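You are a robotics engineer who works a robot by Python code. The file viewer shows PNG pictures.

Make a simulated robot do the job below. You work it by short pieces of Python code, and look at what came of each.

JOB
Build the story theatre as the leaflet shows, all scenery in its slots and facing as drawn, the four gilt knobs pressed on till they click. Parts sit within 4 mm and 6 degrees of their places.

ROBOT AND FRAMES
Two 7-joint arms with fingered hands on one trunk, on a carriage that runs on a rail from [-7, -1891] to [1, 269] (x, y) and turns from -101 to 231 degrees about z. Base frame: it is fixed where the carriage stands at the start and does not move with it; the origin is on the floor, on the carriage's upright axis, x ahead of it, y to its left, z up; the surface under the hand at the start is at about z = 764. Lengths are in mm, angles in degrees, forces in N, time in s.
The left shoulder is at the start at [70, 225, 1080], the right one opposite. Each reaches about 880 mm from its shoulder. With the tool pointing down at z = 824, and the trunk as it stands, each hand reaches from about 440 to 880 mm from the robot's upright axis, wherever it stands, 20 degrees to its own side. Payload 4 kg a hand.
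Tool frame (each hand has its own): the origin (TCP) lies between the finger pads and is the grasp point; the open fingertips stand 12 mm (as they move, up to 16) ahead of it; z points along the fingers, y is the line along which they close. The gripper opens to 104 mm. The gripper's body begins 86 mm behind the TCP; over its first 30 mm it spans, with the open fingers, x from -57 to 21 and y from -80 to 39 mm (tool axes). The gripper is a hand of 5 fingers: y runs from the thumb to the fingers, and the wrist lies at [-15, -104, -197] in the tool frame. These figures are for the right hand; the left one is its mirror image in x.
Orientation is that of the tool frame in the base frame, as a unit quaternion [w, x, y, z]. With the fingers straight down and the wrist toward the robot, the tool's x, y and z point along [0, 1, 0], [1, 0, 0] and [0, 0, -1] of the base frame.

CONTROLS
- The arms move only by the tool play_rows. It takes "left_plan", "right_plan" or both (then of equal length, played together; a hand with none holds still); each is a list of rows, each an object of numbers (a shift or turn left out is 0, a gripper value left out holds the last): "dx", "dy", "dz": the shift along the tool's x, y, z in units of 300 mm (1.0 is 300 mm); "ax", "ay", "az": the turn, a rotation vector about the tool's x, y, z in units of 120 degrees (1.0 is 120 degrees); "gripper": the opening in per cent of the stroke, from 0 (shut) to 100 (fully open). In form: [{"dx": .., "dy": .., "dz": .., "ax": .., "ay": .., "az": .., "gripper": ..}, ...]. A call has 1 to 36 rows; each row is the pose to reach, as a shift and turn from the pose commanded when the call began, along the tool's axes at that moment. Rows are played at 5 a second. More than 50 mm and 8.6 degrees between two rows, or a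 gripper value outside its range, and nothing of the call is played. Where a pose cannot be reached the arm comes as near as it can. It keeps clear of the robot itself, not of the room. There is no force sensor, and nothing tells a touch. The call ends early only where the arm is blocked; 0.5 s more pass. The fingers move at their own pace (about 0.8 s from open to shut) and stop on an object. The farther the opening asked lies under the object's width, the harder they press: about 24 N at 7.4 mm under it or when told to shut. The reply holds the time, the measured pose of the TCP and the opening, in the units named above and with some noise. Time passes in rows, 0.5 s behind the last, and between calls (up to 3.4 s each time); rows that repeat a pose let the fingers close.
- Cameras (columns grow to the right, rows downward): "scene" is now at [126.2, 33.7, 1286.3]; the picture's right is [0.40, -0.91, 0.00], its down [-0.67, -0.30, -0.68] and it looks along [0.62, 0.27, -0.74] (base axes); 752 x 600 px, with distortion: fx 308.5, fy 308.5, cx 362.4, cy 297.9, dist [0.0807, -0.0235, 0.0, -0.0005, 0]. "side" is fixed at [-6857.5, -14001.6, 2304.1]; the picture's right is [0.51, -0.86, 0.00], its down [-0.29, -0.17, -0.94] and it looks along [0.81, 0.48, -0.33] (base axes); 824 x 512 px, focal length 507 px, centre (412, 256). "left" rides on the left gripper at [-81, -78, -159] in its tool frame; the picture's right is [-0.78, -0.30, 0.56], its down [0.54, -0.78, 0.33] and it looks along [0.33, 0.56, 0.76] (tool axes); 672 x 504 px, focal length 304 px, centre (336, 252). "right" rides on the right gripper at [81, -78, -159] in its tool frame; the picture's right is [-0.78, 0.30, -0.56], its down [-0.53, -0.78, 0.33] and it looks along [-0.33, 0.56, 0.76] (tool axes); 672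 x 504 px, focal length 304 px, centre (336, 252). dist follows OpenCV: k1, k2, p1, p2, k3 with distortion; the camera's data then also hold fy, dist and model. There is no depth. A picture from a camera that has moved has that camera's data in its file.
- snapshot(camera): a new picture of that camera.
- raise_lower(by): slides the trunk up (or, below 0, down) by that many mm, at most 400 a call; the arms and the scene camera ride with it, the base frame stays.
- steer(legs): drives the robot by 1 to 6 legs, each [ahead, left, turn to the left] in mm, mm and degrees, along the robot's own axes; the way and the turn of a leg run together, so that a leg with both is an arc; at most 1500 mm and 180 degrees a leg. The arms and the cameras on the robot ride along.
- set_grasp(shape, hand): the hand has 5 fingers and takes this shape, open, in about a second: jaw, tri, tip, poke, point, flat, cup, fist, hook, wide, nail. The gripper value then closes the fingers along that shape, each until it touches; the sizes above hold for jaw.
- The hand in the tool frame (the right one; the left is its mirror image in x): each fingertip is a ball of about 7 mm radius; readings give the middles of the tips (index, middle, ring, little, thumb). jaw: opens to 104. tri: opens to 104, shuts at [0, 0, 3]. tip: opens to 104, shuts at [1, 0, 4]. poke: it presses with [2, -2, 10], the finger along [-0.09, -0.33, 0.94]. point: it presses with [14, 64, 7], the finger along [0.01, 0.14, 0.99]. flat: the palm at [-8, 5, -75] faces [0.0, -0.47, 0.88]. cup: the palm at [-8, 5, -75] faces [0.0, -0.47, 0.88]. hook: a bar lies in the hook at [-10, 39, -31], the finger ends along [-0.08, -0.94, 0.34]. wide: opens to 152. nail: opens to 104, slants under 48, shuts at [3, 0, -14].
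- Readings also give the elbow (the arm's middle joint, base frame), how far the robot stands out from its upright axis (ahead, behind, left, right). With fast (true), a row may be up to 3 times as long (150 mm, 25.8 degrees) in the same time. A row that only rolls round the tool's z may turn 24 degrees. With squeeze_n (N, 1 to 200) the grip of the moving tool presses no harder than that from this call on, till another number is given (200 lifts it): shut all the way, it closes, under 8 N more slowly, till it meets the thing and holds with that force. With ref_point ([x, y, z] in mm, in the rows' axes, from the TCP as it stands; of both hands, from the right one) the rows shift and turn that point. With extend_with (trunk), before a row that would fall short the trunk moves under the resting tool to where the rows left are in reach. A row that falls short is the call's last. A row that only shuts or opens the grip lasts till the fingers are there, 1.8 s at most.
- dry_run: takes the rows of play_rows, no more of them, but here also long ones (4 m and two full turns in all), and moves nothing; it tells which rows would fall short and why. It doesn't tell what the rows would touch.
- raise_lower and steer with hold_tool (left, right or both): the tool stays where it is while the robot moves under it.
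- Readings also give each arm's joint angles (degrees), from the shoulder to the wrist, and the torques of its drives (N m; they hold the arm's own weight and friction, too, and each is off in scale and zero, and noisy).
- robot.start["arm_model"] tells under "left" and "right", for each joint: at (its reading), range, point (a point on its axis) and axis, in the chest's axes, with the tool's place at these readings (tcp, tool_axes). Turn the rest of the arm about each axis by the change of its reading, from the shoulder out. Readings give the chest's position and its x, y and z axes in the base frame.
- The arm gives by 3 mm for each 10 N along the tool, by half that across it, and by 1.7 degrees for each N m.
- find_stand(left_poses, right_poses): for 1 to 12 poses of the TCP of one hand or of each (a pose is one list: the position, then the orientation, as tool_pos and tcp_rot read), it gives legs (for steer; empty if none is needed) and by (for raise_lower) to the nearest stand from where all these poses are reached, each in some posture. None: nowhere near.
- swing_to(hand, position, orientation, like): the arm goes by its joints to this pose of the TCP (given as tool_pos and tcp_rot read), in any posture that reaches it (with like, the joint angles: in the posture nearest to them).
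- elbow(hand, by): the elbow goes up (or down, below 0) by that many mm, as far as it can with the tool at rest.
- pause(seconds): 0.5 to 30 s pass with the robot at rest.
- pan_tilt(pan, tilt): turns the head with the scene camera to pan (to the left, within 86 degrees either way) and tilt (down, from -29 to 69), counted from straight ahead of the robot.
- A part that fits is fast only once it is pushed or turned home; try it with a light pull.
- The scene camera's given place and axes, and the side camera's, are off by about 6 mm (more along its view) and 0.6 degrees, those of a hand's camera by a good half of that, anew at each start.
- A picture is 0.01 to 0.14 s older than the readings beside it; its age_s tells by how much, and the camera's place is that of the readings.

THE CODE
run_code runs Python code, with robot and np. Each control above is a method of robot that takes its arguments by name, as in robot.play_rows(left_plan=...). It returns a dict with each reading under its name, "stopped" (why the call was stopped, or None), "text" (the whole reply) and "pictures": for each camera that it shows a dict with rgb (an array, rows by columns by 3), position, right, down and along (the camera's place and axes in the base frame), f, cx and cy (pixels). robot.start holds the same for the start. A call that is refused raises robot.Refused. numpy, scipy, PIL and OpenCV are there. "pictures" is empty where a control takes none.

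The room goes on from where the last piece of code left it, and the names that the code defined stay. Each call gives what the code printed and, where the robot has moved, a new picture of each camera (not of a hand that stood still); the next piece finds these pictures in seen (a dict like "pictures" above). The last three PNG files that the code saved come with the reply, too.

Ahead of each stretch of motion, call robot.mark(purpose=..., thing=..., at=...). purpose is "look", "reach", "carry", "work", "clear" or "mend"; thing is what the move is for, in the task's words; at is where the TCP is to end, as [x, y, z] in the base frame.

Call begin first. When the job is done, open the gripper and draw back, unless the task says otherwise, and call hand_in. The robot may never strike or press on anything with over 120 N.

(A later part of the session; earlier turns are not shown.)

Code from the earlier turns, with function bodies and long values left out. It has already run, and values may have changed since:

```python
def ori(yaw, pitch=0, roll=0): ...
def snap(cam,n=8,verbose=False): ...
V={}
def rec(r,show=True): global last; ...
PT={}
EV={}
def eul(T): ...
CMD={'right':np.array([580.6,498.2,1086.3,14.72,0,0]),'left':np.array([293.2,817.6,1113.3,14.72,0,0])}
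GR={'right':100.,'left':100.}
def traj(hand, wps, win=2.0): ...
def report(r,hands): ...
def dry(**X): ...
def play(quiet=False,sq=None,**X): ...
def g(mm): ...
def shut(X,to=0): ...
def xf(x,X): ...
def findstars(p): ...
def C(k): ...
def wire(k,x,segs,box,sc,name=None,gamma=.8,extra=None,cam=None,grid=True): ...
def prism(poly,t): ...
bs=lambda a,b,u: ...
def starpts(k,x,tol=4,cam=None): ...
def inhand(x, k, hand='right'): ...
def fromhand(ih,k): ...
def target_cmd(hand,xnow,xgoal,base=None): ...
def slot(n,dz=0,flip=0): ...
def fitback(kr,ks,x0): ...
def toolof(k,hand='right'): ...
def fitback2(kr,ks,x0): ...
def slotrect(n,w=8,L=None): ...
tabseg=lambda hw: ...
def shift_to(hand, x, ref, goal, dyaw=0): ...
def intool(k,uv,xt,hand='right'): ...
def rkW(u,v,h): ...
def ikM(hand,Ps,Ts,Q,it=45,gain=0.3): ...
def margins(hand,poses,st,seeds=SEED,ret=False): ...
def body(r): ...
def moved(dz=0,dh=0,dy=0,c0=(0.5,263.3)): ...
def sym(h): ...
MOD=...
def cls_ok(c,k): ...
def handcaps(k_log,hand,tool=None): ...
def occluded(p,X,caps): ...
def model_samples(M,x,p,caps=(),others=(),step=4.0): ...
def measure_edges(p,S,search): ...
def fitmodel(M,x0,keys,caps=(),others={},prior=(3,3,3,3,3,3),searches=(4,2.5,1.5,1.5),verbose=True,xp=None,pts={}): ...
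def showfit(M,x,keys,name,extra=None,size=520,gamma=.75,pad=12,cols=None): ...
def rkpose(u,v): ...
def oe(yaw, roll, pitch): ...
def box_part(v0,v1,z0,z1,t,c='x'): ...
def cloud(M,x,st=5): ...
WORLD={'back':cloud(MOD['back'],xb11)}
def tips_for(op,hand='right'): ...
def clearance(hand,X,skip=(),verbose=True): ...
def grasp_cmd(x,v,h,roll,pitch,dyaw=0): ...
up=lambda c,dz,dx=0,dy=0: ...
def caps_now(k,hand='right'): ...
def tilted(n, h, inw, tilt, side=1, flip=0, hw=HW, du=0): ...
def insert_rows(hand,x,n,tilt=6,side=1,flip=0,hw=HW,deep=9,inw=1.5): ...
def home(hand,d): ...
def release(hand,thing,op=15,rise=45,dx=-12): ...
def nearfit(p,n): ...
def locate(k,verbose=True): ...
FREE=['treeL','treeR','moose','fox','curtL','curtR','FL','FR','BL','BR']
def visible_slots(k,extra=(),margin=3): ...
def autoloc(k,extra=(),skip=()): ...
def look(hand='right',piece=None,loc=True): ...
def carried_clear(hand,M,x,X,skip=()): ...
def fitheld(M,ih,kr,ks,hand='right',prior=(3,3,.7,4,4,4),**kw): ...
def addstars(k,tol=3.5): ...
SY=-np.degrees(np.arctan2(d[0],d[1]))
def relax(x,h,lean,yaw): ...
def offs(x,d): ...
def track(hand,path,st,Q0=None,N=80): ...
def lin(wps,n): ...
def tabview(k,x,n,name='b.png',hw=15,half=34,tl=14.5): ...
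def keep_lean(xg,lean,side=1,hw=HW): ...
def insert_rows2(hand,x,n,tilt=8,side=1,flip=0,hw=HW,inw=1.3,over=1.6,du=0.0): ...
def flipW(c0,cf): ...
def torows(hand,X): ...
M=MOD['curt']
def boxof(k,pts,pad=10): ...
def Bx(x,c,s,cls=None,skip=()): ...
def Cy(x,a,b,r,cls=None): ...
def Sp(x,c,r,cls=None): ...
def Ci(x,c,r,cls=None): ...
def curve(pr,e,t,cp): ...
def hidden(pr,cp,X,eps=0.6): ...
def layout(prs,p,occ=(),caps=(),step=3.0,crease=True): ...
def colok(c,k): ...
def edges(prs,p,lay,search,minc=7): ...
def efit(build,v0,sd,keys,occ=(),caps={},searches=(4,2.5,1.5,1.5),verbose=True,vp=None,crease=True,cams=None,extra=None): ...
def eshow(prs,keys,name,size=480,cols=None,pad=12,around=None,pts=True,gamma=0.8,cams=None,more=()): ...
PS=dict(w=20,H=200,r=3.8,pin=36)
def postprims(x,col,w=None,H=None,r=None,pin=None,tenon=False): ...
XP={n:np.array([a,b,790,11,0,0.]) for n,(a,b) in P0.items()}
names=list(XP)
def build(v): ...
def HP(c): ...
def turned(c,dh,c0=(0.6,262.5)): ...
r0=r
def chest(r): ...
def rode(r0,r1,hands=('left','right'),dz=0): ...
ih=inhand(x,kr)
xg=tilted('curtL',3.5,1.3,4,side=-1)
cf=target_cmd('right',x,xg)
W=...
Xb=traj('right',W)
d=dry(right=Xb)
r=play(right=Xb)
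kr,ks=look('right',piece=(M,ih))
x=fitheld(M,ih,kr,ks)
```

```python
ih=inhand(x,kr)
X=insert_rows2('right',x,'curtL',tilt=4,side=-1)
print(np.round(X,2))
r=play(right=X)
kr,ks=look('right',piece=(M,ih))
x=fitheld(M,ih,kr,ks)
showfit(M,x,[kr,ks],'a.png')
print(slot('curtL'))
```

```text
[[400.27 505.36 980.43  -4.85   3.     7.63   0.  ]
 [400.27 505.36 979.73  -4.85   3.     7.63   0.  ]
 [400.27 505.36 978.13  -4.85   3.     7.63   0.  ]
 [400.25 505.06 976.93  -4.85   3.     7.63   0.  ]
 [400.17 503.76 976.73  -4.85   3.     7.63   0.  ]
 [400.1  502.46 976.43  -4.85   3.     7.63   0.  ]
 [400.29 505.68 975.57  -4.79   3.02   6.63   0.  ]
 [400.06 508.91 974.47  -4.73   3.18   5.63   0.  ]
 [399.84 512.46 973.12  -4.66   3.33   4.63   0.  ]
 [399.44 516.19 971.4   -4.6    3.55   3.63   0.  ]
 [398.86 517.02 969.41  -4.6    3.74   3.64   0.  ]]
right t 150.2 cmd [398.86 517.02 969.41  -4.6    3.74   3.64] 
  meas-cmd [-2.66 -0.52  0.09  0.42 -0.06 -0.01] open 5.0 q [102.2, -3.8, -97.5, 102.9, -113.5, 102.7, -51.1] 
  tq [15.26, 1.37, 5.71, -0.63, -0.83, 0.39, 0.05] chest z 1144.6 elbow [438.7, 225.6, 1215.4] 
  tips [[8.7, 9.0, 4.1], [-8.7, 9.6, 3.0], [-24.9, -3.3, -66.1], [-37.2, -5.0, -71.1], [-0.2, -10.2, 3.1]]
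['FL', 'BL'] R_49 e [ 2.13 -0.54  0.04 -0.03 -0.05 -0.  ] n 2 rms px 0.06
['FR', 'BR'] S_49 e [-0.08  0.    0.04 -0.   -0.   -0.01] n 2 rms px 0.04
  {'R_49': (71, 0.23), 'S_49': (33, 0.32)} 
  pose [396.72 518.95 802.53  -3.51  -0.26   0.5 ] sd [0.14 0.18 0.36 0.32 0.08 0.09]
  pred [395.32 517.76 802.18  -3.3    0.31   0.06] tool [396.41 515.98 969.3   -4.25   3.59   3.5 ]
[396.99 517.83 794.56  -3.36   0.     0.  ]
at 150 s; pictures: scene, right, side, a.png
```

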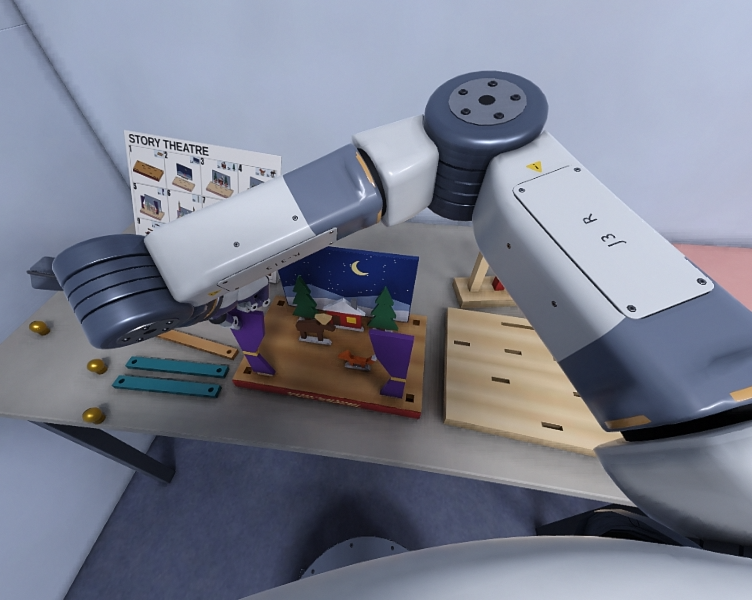

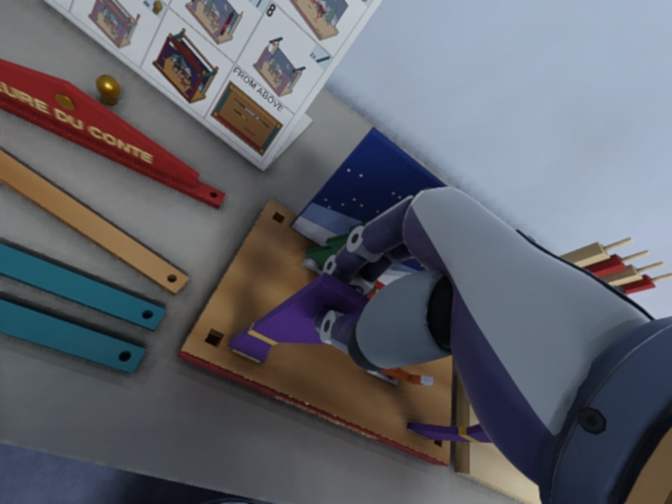

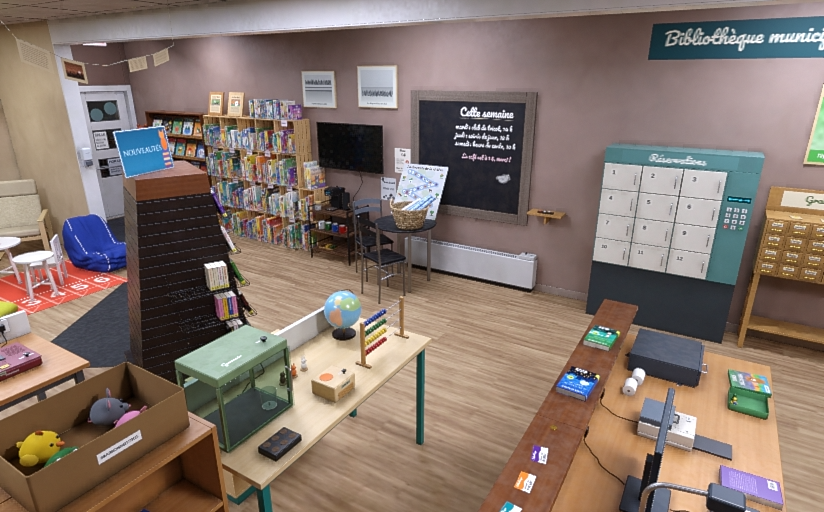

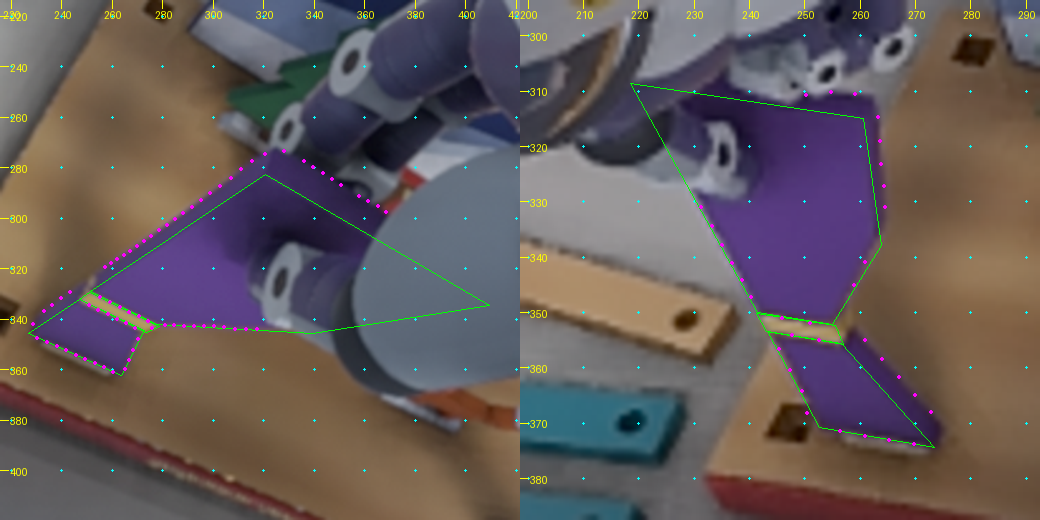

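```python
ih=inhand(x,kr)
r=home('right',9.8)
kr,ks=look('right',piece=(M,ih))
x=fitheld(M,ih,kr,ks)
showfit(M,x,[kr,ks],'a.png')
for op in (8,15,21,30,40): print(op,np.round(tips_for(op),1).tolist())
```

```text
right t 151.3 cmd [398.86 517.02 959.61  -4.6    3.74   3.64] 
  meas-cmd [-0.66 -1.52  2.29  0.42  0.02  0.07] open 4.9 q [101.6, -3.7, -98.4, 103.0, -114.2, 102.1, -50.7] 
  tq [12.77, 1.5, 4.91, -0.65, -0.23, 0.39, -0.07] chest z 1144.4 elbow [441.2, 223.1, 1211.9] 
  tips [[8.7, 9.0, 4.1], [-8.7, 9.6, 3.0], [-24.9, -3.3, -66.1], [-37.2, -5.0, -71.1], [-0.2, -10.2, 3.1]]
['FL', 'BL'] R_50 e [ 0.71  0.52 -0.29  0.03 -0.01  0.02] n 2 rms px 0.06
['FR', 'BR'] S_50 e [-0.07  0.03  0.04  0.   -0.   -0.01] n 2 rms px 0.04
  {'R_50': (68, 0.26), 'S_50': (31, 0.22)} 
  pose [397.4  518.67 796.21  -3.32  -0.39   0.57] sd [0.14 0.18 0.41 0.34 0.08 0.09]
  pred [397.83 518.45 795.15  -3.42  -0.43   0.6 ] tool [397.   515.21 961.91  -4.17   3.76   3.6 ]
8 [[8.0, 11.0, 4.0], [-9.0, 11.0, 4.0], [-25.0, -7.0, -57.0], [-36.0, -7.0, -63.0], [0.0, -12.0, 3.0]]
15 [[8.0, 14.5, 4.0], [-9.0, 14.5, 4.0], [-25.0, -7.0, -57.0], [-36.0, -7.0, -63.0], [0.0, -15.5, 3.0]]
21 [[8.0, 17.5, 4.0], [-9.0, 17.5, 4.0], [-25.0, -7.0, -57.0], [-36.0, -7.0, -63.0], [0.0, -18.5, 3.0]]
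30 [[8.0, 22.0, 4.0], [-9.0, 22.0, 4.0], [-25.0, -7.0, -57.0], [-36.0, -7.0, -63.0], [0.0, -23.0, 3.0]]
40 [[8.0, 27.0, 4.0], [-9.0, 27.0, 4.0], [-25.0, -7.0, -57.0], [-36.0, -7.0, -63.0], [0.0, -28.0, 3.0]]
at 151 s; pictures: scene, right, side, a.png
```

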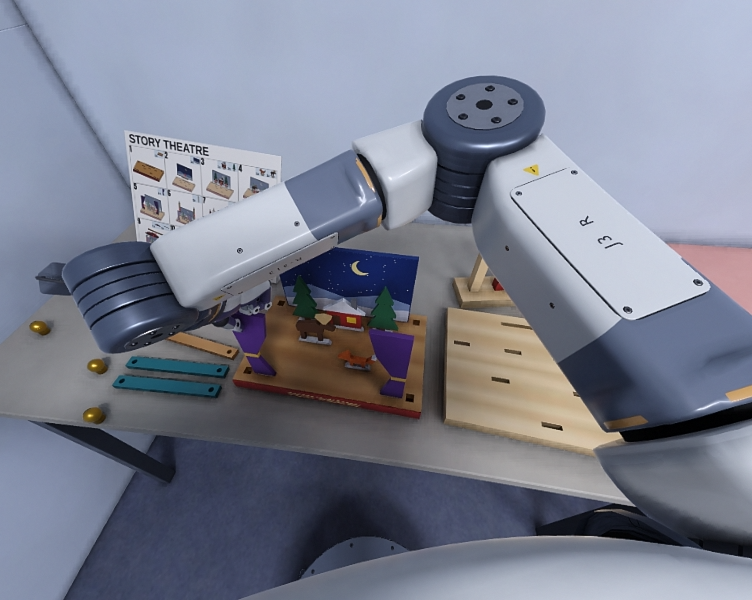

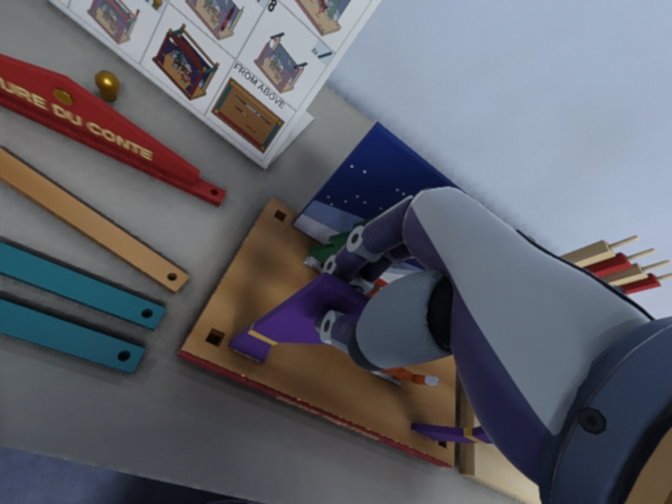

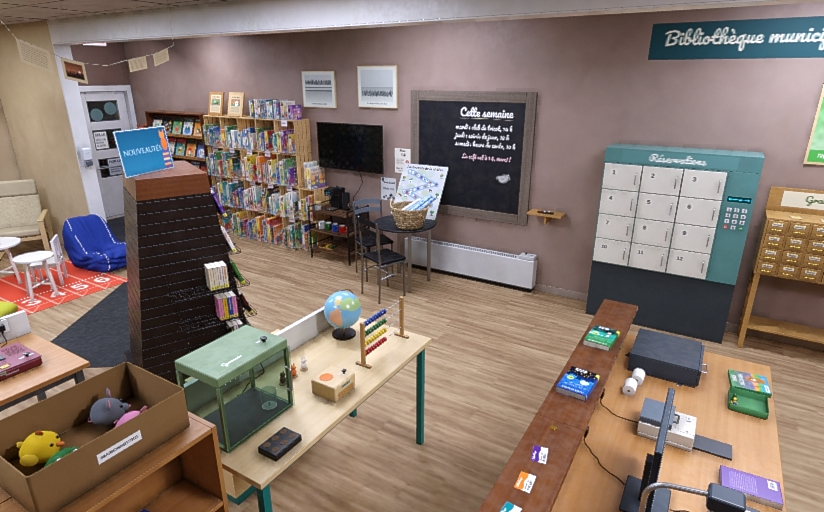

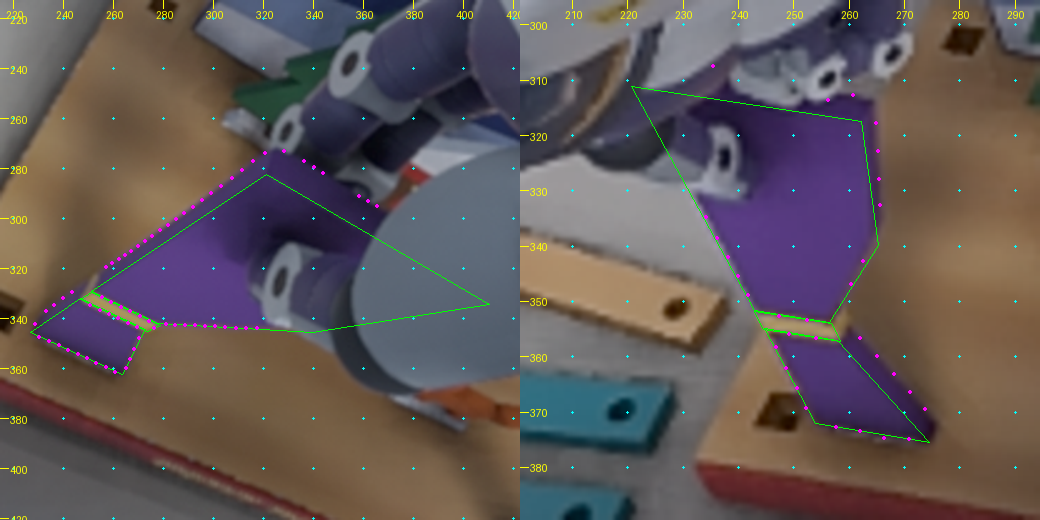

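```python
WORLD['curtL']=cloud(M,slot('curtL'))
if 'curtL' in FREE: FREE.remove('curtL')
MOD['postbox']={'parts':[([(-10.5,0),(10.5,0),(10.5,197.5),(-10.5,197.5)],21,'x'),([(-4,197.5),(4,197.5),(4,233.5),(-4,233.5)],8,'x')],'paint':[]}
# refit the posts with the newest views
keys=['S_46','R_46','S_42','R_41','R_25','R_29','S_47']
v0=np.r_[PS['w'],PS['H'],PS['r'],PS['pin'],XP['post1'][2],np.concatenate([np.r_[XP[n][:2],10.4,0,0] for n in names])]
sd=np.r_[1,3,1,2,2,np.tile([3,3,1.5,.7,.7],4)]
v=efit(build,v0,sd,keys,searches=(2.5,1.5,1.5))
for i,n in enumerate(names): 
    XP[n]=np.r_[v[5+5*i:7+5*i],v[4],v[7+5*i:10+5*i]]; WORLD[n]=cloud(MOD['postbox'],XP[n]); print(n,XP[n],xf(XP[n],np.array([0,0,183.])))
def relrows(c0,op0,op1,rise,dx=0,dy=0):
    X=traj('right',[(up(c0,1.5),g(op0),1.5),(up(c0,2.5),g(op1),1.0),(up(c0,16),g(op1+2),9),(up(c0,rise,dx,dy),g(op1+4),16)],win=1.0)
    X[0,6]=g(op0+1); X[1,6]=g((op0+3*op1)/4); return X
Xr=relrows(CMD['right'],12,20,44); print(np.round(Xr,1))
def postgrasp(n,roll=2,pitch=2.2):
    x=XP[n].copy(); P=xf(x,np.array([0,0,183.])); c=np.r_[P,eul(oe(10.4,roll,pitch))]; return c
gp=postgrasp('post1'); print(gp)
for n in names:
    print(n); clearance('right',np.array([np.r_[postgrasp(n),g(40)],np.r_[postgrasp(n),g(21)]]),skip=(n,))
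    print(clearance('right',np.array([np.r_[postgrasp(n),g(40)]]),verbose=False)[n])
```

```text
{'S_46': (327, 0.14), 'R_46': (570, 0.41), 'S_42': (326, 0.15), 'R_41': (355, 0.71), 'R_25': (741, 0.28), 'R_29': (252, 0.9), 'S_47': (313, 0.2)}
  v [ 20.94 196.94   4.05  34.54 793.77 679.48  94.1   12.35   0.44   0.07 687.73  35.3   10.06   1.02   0.21 700.07 -23.41   9.72   0.34   0.11 709.75 -81.73
   9.5    0.2    0.01] sd [0.03 0.18 0.03 0.12 0.16 0.17 0.07 0.27 0.07 0.04 0.21 0.06 0.23 0.08 0.03 0.24 0.07 0.23 0.09 0.04 0.3  0.11 0.28 0.1  0.05]
post1 [679.48  94.1  793.77  12.35   0.44   0.07] [[680.9   94.18 976.77]]
post2 [687.73  35.3  793.77  10.06   1.02   0.21] [[691.04  35.2  976.74]]
post3 [700.07 -23.41 793.77   9.72   0.34   0.11] [[701.19 -23.57 976.77]]
post4 [709.75 -81.73 793.77   9.5    0.2    0.01] [[710.4  -81.65 976.77]]
[[ 398.9  517.   960.2   -4.6    3.7    3.6   12.5]
 [ 398.9  517.   961.4   -4.6    3.7    3.6   17.3]
 [ 398.9  517.   964.2   -4.6    3.7    3.6   19.1]
 [ 398.9  517.   971.8   -4.6    3.7    3.6   20.6]
 [ 398.9  517.   983.1   -4.6    3.7    3.6   21.7]
 [ 398.9  517.   997.2   -4.6    3.7    3.6   22.6]
 [ 398.9  517.  1003.6   -4.6    3.7    3.6   23.1]]
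Traceback (most recent call last):
  File "code109", line 17, in <module>
    gp=postgrasp('post1'); print(gp)
  File "code109", line 16, in postgrasp
    x=XP[n].copy(); P=xf(x,np.array([0,0,183.])); c=np.r_[P,eul(oe(10.4,roll,pitch))]; return c
                                                            ~~~^^^^^^^^^^^^^^^^^^^^^
  File "code20", line 4, in eul
    a=Rot.from_matrix(DOWN.T@T).as_euler('ZXY',degrees=True);return np.array([-a[0],-a[1],a[2]])
      ~~~~~~~~~~~~~~~^^^^^^^^^^
ValueError: Expected `matrix` to have shape (3, 3) or (N, 3, 3), got (3,)
at 151 s; pictures: none, as the robot has not moved
```

```python
def postgrasp(n,roll=2,pitch=2.2,yaw=10.4):
    P=np.ravel(xf(XP[n],np.array([0,0,183.]))); P[2]=975.5; return np.r_[P,oe(yaw,roll,pitch)]
gp=postgrasp('post1'); print(gp)
for n in names:
    print(n,clearance('right',np.array([np.r_[postgrasp(n),g(40)],np.r_[postgrasp(n),g(40)]]),verbose=False))
c1=Xr[-1,:6]
sv=CMD['right'].copy(); svg=GR['right']
CMD['right']=c1.copy(); GR['right']=Xr[-1,6]
W=[(np.array([425,485,1025,-3,3.5,3.5]),g(28),26),(np.array([640,150,1062,9,2.5,2.]),g(40),46),(up(gp,72),g(40),24),(up(gp,22),g(40),16)]
Xa=traj('right',W); print(np.round(Xa,1)); print(clearance('right',Xa))
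CMD['right']=sv; GR['right']=svg
```

```text
[680.9   94.18 975.5   10.32   2.2    2.  ]
post1 {'back': (159.9, 0, 14), 'post1': (7.4, 1, 2), 'post2': (5.7, 0, 8), 'post3': (59.8, 0, 12), 'post4': (114.7, 0, 12), 'house': (295.6, 1, 4), 'treeR': (234.4, 1, 14), 'treeL': (351.9, 1, 14), 'fox': (324.5, 1, 4), 'moose': (343.5, 1, 14), 'curtR': (246.4, 0, 14)}
post2 {'back': (196.7, 0, 14), 'post1': (35.5, 1, 0), 'post2': (7.4, 0, 4), 'post3': (5.5, 1, 8), 'post4': (58.8, 0, 12), 'house': (343.0, 0, 14), 'treeR': (274.0, 1, 14), 'fox': (371.3, 0, 14), 'curtR': (280.0, 0, 14)}
post3 {'back': (241.8, 1, 14), 'post1': (93.4, 1, 0), 'post2': (35.1, 1, 0), 'post3': (7.5, 0, 4), 'post4': (4.6, 0, 8), 'treeR': (319.3, 0, 14), 'curtR': (320.7, 1, 14)}
post4 {'post1': (145.7, 1, 14), 'post2': (91.9, 1, 0), 'post3': (33.9, 0, 0), 'post4': (7.5, 0, 4), 'treeR': (367.7, 0, 14)}
[[ 402.5  512.5 1006.6   -4.4    3.7    3.6   23.6]
 [ 412.9  499.7 1014.9   -3.7    3.6    3.6   25.1]
 [ 430.4  475.6 1024.1   -2.7    3.5    3.5   26.9]
 [ 452.6  442.  1029.7   -1.5    3.4    3.3   28.4]
 [ 476.8  404.4 1033.9   -0.1    3.3    3.1   29.7]
 [ 500.9  366.7 1038.1    1.2    3.1    3.    31. ]
 [ 525.1  329.1 1042.2    2.6    3.     2.8   32.3]
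 [ 549.2  291.4 1046.4    3.9    2.9    2.6   33.6]
 [ 573.4  253.8 1050.5    5.3    2.8    2.5   34.9]
 [ 597.5  216.2 1054.7    6.6    2.7    2.3   36.2]
 [ 621.4  179.  1058.6    8.     2.6    2.1   37.4]
 [ 641.6  148.6 1059.4    9.     2.5    2.    38.3]
 [ 656.8  127.  1056.     9.5    2.4    2.    38.5]
 [ 670.1  108.9 1051.    10.     2.3    2.    38.5]
 [ 678.6   97.3 1042.2   10.2    2.2    2.    38.5]
 [ 680.9   94.2 1028.4   10.3    2.2    2.    38.5]
 [ 680.9   94.2 1012.8   10.3    2.2    2.    38.5]
 [ 680.9   94.2 1001.5   10.3    2.2    2.    38.5]
 [ 680.9   94.2  997.5   10.3    2.2    2.    38.5]]
clearance (mm,row,part): {'curtL': (11.5, 0, 4), 'post1': (7.5, 18, 2), 'post2': (12.8, 18, 8)}
{'back': (50.2, 6, 2), 'house': (136.1, 4, 2), 'treeR': (97.9, 6, 4), 'treeL': (97.5, 3, 0), 'fox': (181.1, 4, 4), 'moose': (128.9, 3, 2), 'curtR': (102.5, 5, 4), 'curtL': (11.5, 0, 4), 'post1': (7.5, 18, 2), 'post2': (12.8, 18, 8), 'post3': (66.6, 18, 10), 'post4': (122.3, 18, 12)}
at 151 s; pictures: none, as the robot has not moved
```

```python
def postgrasp(n,roll=-5,pitch=2.2,yaw=10.4,z=978):
    P=np.ravel(xf(XP[n],np.array([0,0,185.]))); P[2]=z; c=np.r_[P,oe(yaw,roll,pitch)]
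    T=ori(*c[3:]); c[:2]-=(T[:,2]*3.6)[:2]     # the tips, not the TCP, sit on the post's axis
    return c
gp=postgrasp('post1'); print(gp, clearance('right',np.array([np.r_[gp,g(40)],np.r_[gp,g(40)]]),verbose=False))
robot.mark(purpose='clear',thing='curtain',at=[float(v) for v in c1[:3]])
r=play(right=Xr,quiet=True)
W=[(np.array([425,485,1028,-3,3.5,3.]),g(28),26),(np.array([640,150,1064,9,2.5,-4.]),g(40),46),(up(gp,72),g(40),24),(up(gp,22),g(40),16)]
Xa=traj('right',W); clearance('right',Xa)
d=dry(right=Xa); assert 'every row' in d['text']
robot.mark(purpose='reach',thing='natural post',at=[float(v) for v in gp[:3]])
r=play(right=Xa)
kr,ks=look('right')
def fitpost(x0,col,keys,sd=(3,3,1,3,1,1),occ=(),searches=(4,2.5,1.5,1.5),hand='right',**kw):
    caps={k:caps_now(k,hand) for k in keys}
    return efit(lambda v:postprims(v,col),x0,sd,keys,occ=occ,caps=caps,searches=searches,**kw)
PS.update(w=21.0,H=197.3,r=4.0,pin=35.5)
print(type(caps_now(kr)),len(caps_now(kr)))
for n in names:
    XP[n][2]=792.3
x=fitpost(XP['post1'],'nat',[kr,ks],occ=postprims(XP['post2'],'red'))
eshow(postprims(x,'nat'),[kr,ks],'a.png',size=700,more=postprims(XP['post2'],'red'))
print(toolof(kr), xf(x,np.array([0,0,185.])))
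```

```text
[680.72  94.46 978.    10.59   2.19  -5.  ] {'back': (143.5, 1, 14), 'post1': (5.5, 0, 7), 'post2': (12.5, 0, 8), 'post3': (70.7, 1, 10), 'post4': (126.5, 1, 10), 'house': (283.2, 0, 14), 'treeR': (216.5, 1, 14), 'treeL': (331.0, 1, 14), 'fox': (322.8, 0, 14), 'moose': (324.1, 0, 14), 'curtR': (232.5, 1, 14)}
clearance (mm,row,part): {'curtL': (11.8, 0, 4), 'post1': (8.2, 18, 4), 'post2': (20.6, 18, 8)}
19 rows: every row is in reach
right fingertips at the last pose, as now bent (base frame): [[699.0, 107.0, 998.0], [702.0, 90.0, 999.0], [676.0, 74.0, 1058.0], [677.0, 63.0, 1066.0], [662.0, 91.0, 998.0]]
right t 157.9 cmd [ 680.72   94.46 1000.     10.59    2.19   -5.  ] 
  meas-cmd [ 1.28  1.54  1.6   0.24 -0.01 -0.33] open 38.6 q [105.5, 69.4, -101.1, 105.4, -116.0, 67.8, -131.7] 
  tq [12.39, -1.35, 7.21, -0.13, -0.7, -0.45, 0.14] chest z 1148.2 elbow [370.6, -171.5, 1181.9] 
  tips [[9.2, 26.6, 4.2], [-7.7, 27.0, 3.8], [-24.7, -7.2, -55.0], [-36.8, -7.8, -61.7], [-1.0, -27.7, 2.4]]
['FR', 'BR'] S_51 e [ 0.01  0.03 -0.04  0.    0.   -0.01] n 2 rms px 0.03
<class 'list'> 14
   {'R_51': (175, 0.21), 'S_51': (5, 0.57)}
  v [677.49  93.26 794.08   9.52   0.16   0.07] sd [0.23 0.19 0.5  0.4  0.09 0.09]
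[ 679.45   94.83 1001.68   10.84    2.14   -5.36] [[678.04  93.11 979.08]]
at 158 s; pictures: scene, right, side, a.png
```

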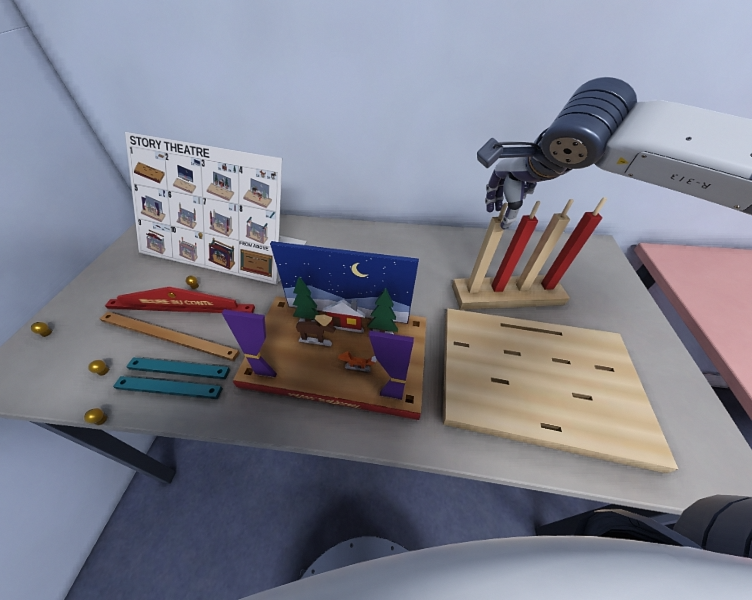

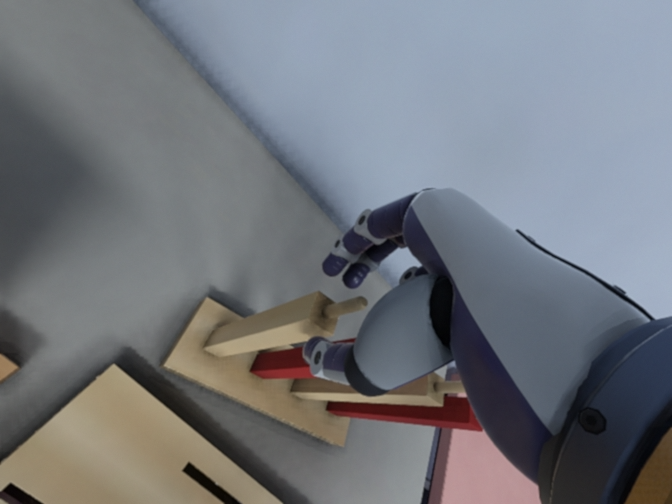

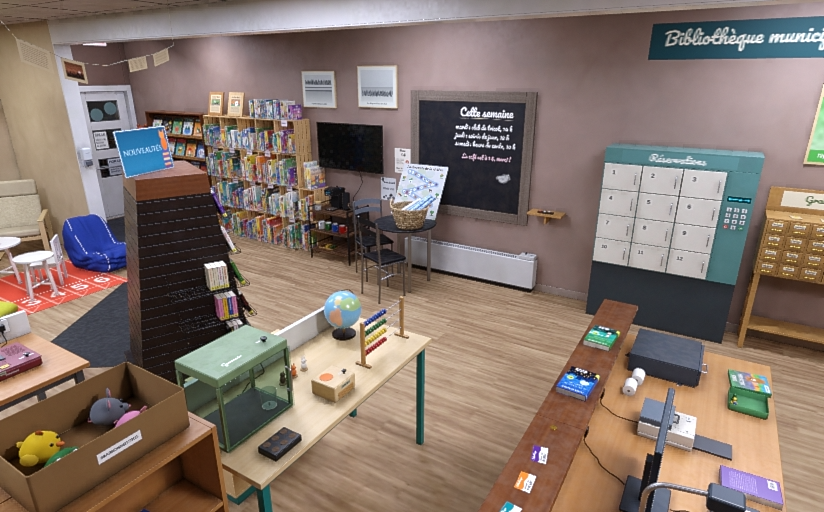

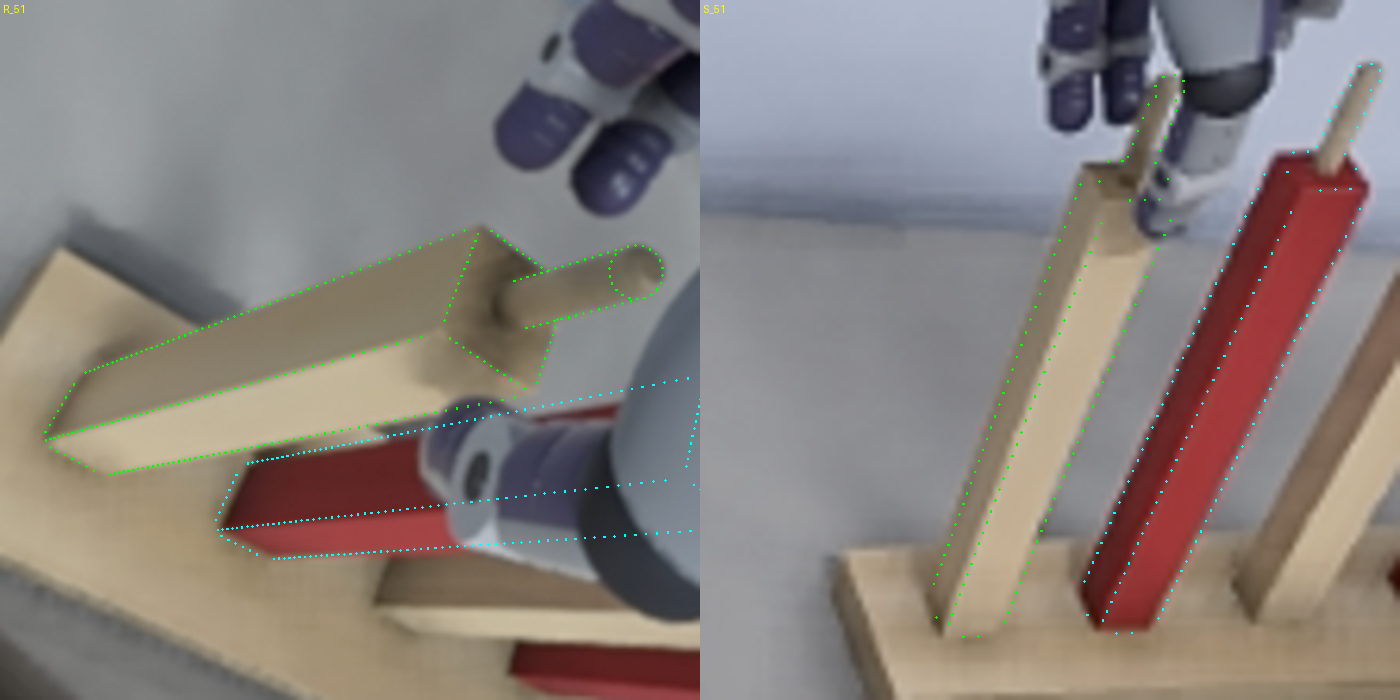

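```python
def fitpost(x0,col,keys,sd=(3,3,1,3,1,1),occ=(),searches=(4,2.5,1.5,1.5),hand='right',**kw):
    cp=caps_now(keys[0],hand); caps={k:cp for k in keys}
    return efit(lambda v:postprims(v,col),x0,sd,keys,occ=occ,caps=caps,searches=searches,**kw)
x2=fitpost(x,'nat',[kr,ks],occ=postprims(XP['post2'],'red'))
def grasp_fix(x,kr,hand='right',below=12,yaw=10.4):
    t=toolof(kr,hand); c=CMD[hand].copy(); P=np.ravel(xf(x,np.array([0,0,PS['H']-below-3.6])))
    T=ori(*t[3:]); P=P-T[:,2]*3.6-T[:,1]*(-0.4)
    c[:3]+=P-t[:3]; return c
gq=grasp_fix(x,kr); print(gq,grasp_fix(x2,kr))
gq=(gq+grasp_fix(x2,kr))/2
X=traj('right',[(np.r_[gq[:2],gq[2]+12,gq[3:]],g(38),8),(gq,g(34),8)])
r=play(right=shut(X),sq=10)
kr,ks=look('right')
x=fitpost(x,'nat',[kr],occ=postprims(XP['post2'],'red'))
x2=fitpost(x,'nat',[kr,ks],occ=postprims(XP['post2'],'red'))
eshow(postprims(x,'nat'),[kr,ks],'a.png',size=700,more=postprims(XP['post2'],'red'))
print(toolof(kr), xf(x,np.array([0,0,185.])))
```

```text
{'R_51': (175, 0.26), 'S_51': (75, 0.64)}
  v [676.94  93.85 796.09   9.2   -0.08  -0.11] sd [0.22 0.18 0.46 0.39 0.09 0.09]
[679.49  93.13 977.7   10.59   2.19  -5.  ] [678.12  94.16 979.71  10.59   2.19  -5.  ]
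right t 160.7 cmd [678.81  93.64 978.7   10.59   2.19  -5.  ] 
  meas-cmd [ 0.59  1.16  1.3   0.24 -0.01 -0.33] open 17.8 q [107.4, 69.7, -106.3, 106.3, -117.2, 65.0, -129.6] 
  tq [11.4, -2.56, 7.74, -0.47, -0.66, -0.5, 0.07] chest z 1144.7 elbow [368.5, -175.9, 1179.3] 
  tips [[8.0, 14.8, 4.2], [-9.3, 14.2, 4.3], [-25.3, -7.6, -58.9], [-35.5, -8.7, -64.7], [0.3, -17.8, 3.1]]
['FR', 'BR'] S_52 e [-0.09 -0.01  0.1  -0.   -0.01 -0.01] n 2 rms px 0.05
   {'R_52': (139, 0.13)}
  v [679.57  96.19 796.07   8.84  -1.23   0.11] sd [0.23 0.2  0.61 0.39 0.1  0.1 ]
   {'R_52': (141, 0.23), 'S_52': (70, 0.85)}
  v [680.04  95.66 794.8    8.94  -1.09   0.2 ] sd [0.23 0.2  0.58 0.39 0.1  0.1 ]
[679.52  95.76 980.45  10.83   2.19  -5.24] [[675.69  95.22 981.03]]
at 161 s; pictures: scene, right, side, a.png
```

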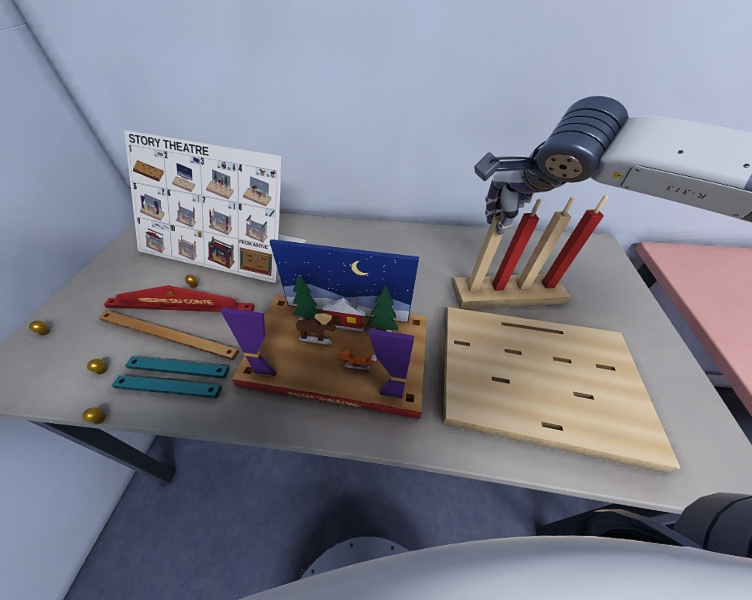

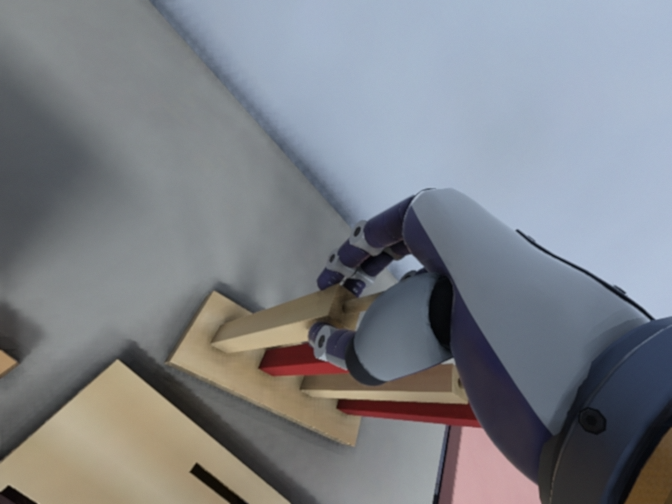

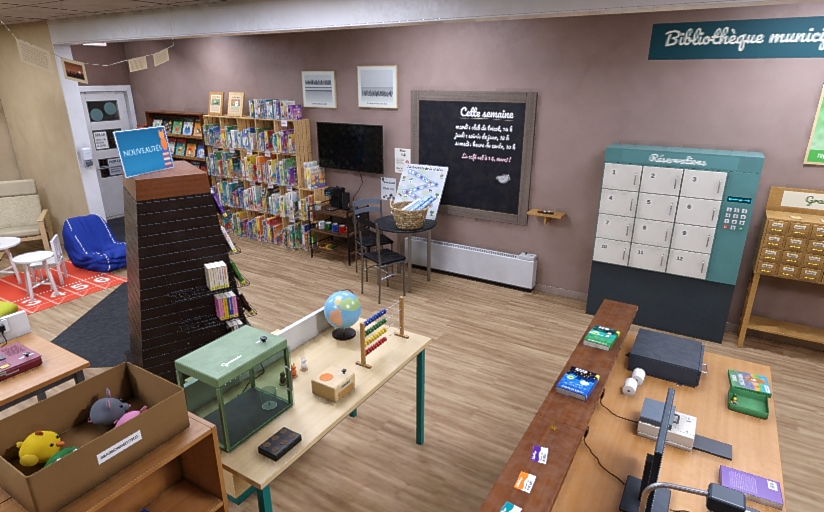

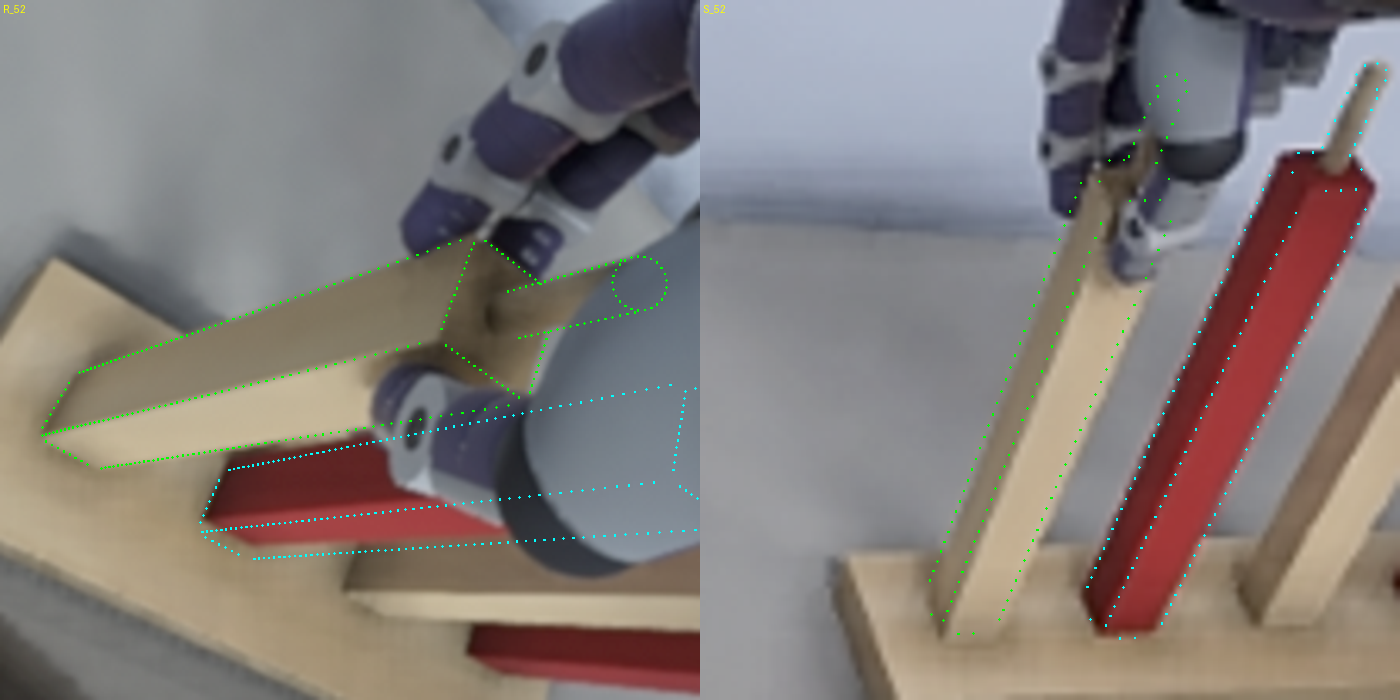

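```python
xs=x.copy()
# put the depth right: slide along the camera ray till the base is on the rack
t=toolof(kr); print('cmd z',CMD['right'][2],'tool',t)
xs=fitpost(np.r_[x[:2],792.3+1.0,x[3:]],'nat',[kr],sd=(3,3,.01,3,2,2),occ=postprims(XP['post2'],'red'))
ih=inhand(xs,kr)
WORLD.pop('post1',None)
PB=MOD['postbox']; PBt={'parts':PB['parts']+[([(-7,-20),(7,-20),(7,0),(-7,0)],14,'x')],'paint':[]}
def hole(n,dz=0): return np.r_[PT['st_'+n][:2],794.6+dz,SY,0,0]
cf=target_cmd('right',xs,hole('BL',26)); print(cf)
c0=CMD['right'].copy()
W=[(up(c0,24,1),None,9),(up(c0,46,0,8),None,18),(np.r_[650,220,1032,6,cf[4:]],None,38),(np.r_[625,490,1030,cf[3:]],None,44),(np.r_[cf[0]+22,cf[1]+4,1024,cf[3:]],None,26),(cf,None,11)]
Xb=traj('right',W); print(np.round(Xb,1))
print(clearance('right',Xb)); print(carried_clear('right',PBt,xs,Xb))
d=dry(right=Xb)
```

```text
cmd z 978.7014334097375 tool [679.52  95.76 980.45  10.83   2.19  -5.24]
   {'R_52': (136, 0.25)}
  v [680.23  95.69 793.3    9.15  -0.89   0.42] sd [0.2  0.17 0.01 0.41 0.07 0.07]
[ 575.84  542.85 1006.01   -1.91    1.3    -5.4 ]
[[ 678.9   93.6  980.9   10.6    2.2   -5.     0. ]
 [ 679.2   93.6  987.2   10.6    2.2   -5.     0. ]
 [ 679.5   93.8  996.1   10.6    2.2   -5.     0. ]
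 [ 679.5   96.  1007.6   10.6    2.2   -5.     0. ]
 [ 677.2  107.3 1019.7   10.3    2.1   -5.     0. ]
 [ 671.1  133.4 1026.5    9.4    2.    -5.1    0. ]
 [ 662.4  168.9 1028.8    8.     1.7   -5.2    0. ]
 [ 654.2  205.4 1030.8    6.6    1.4   -5.3    0. ]
 [ 648.   244.7 1031.7    5.3    1.3   -5.4    0. ]
 [ 643.8  286.9 1031.5    4.     1.3   -5.4    0. ]
 [ 639.9  329.4 1031.2    2.8    1.3   -5.4    0. ]
 [ 635.9  371.9 1030.9    1.5    1.3   -5.4    0. ]
 [ 632.   414.5 1030.6    0.3    1.3   -5.4    0. ]
 [ 627.9  456.6 1030.2   -0.9    1.3   -5.4    0. ]
 [ 621.4  491.7 1029.1   -1.7    1.3   -5.4    0. ]
 [ 611.7  517.8 1027.1   -1.9    1.3   -5.4    0. ]
 [ 601.3  536.9 1024.    -1.9    1.3   -5.4    0. ]
 [ 592.   545.1 1019.1   -1.9    1.3   -5.4    0. ]
 [ 583.8  544.3 1012.5   -1.9    1.3   -5.4    0. ]
 [ 577.9  543.2 1007.7   -1.9    1.3   -5.4    0. ]
 [ 575.8  542.9 1006.    -1.9    1.3   -5.4    0. ]]
clearance (mm,row,part): {'back': (16.7, 20, 2), 'post2': (12.0, 0, 8)}
{'back': (16.7, 20, 2), 'post2': (12.0, 0, 8), 'post3': (70.4, 0, 8), 'post4': (126.6, 0, 8), 'house': (161.8, 11, 4), 'treeR': (137.0, 10, 4), 'treeL': (99.1, 20, 4), 'fox': (255.9, 11, 4), 'moose': (172.6, 20, 4), 'curtR': (222.1, 10, 6), 'curtL': (141.8, 20, 6)}
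carried clearance {'back': (4.3, 19)}
{'back': (4.3, 19), 'post2': (35.4, 2), 'post3': (95.4, 2), 'post4': (154.5, 2), 'house': (88.1, 13), 'treeR': (104.6, 10), 'treeL': (46.5, 20), 'fox': (186.2, 12), 'moose': (97.9, 20), 'curtR': (239.5, 11), 'curtL': (161.5, 20)}
21 rows: every row is in reach
right fingertips at the last pose, as now bent (base frame): [[588.0, 550.0, 1002.0], [588.0, 533.0, 1004.0], [564.0, 524.0, 1067.0], [563.0, 514.0, 1074.0], [556.0, 543.0, 1003.0]]
at 161 s; pictures: scene, side
```

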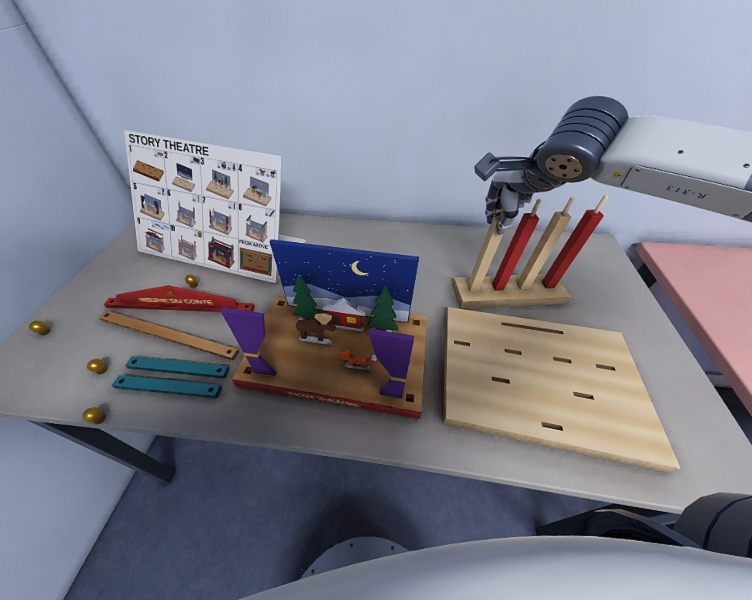

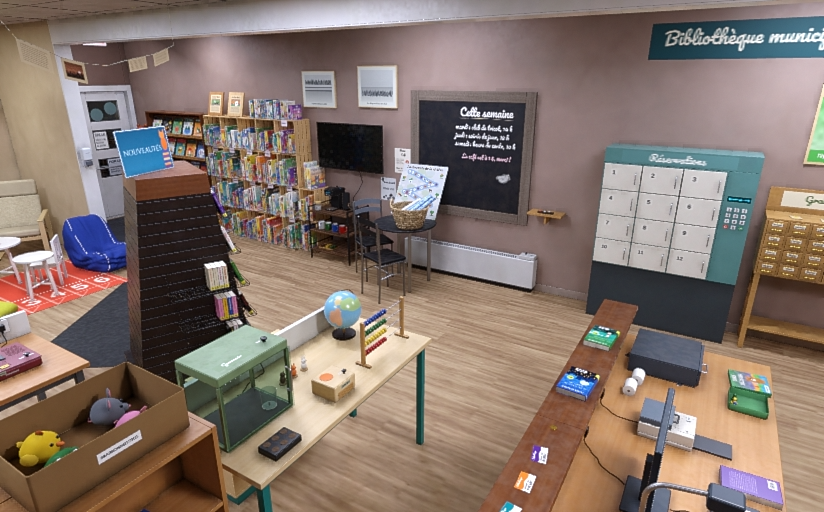

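```python
xg=hole('BL',29); xg[1]+=8; xg[0]+=4
cf=target_cmd('right',xs,xg)
W=[(up(c0,30,1),None,9),(up(c0,50,0,8),None,18),(np.r_[650,220,1034,6,cf[4:]],None,38),(np.r_[627,495,1032,cf[3:]],None,44),(np.r_[cf[0]+22,cf[1]+4,1026,cf[3:]],None,26),(cf,None,11)]
Xb=traj('right',W); carried_clear('right',PBt,xs,Xb)
robot.mark(purpose='carry',thing='natural post',at=[float(v) for v in cf[:3]])
r=play(right=Xb)
kr,ks=look('right',piece=(PBt,ih))
xp=fromhand(ih,kr); print(xp)
x=fitpost(xp,'nat',[kr],sd=(4,4,.5,4,3,3),searches=(8,4,2,1.5))
eshow(postprims(x,'nat'),[kr,ks],'a.png',size=800,pad=20)
print(xg)
```

```text
carried clearance {'back': (11.6, 21)}
right t 165.5 cmd [ 579.84  550.85 1009.01   -1.91    1.3    -5.4 ] 
  meas-cmd [-1.74 -0.65  1.99  0.52  0.15 -0.18] open 16.5 q [99.3, -5.9, -93.4, 62.6, -118.4, 94.2, -94.4] 
  tq [18.92, 1.09, 5.72, -0.39, -0.98, 0.01, 0.11] chest z 1145.9 elbow [438.5, 238.2, 1197.4] 
  tips [[9.4, 13.8, 4.2], [-8.4, 14.0, 3.4], [-24.7, -3.9, -66.5], [-37.4, -5.8, -70.7], [0.3, -17.8, 3.1]]
['FR', 'BR'] S_53 e [-0.03 -0.    0.02 -0.   -0.   -0.01] n 2 rms px 0.03
[574.15 548.44 821.88  -3.1    0.06   0.01]
   {'R_53': (147, 0.38)}
  v [572.58 548.46 823.28  -1.95   0.15  -0.41] sd [0.18 0.23 0.43 0.39 0.09 0.09]
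[578.74 551.35 823.6   -3.36   0.     0.  ]
at 165 s; pictures: scene, right, side, a.png
```

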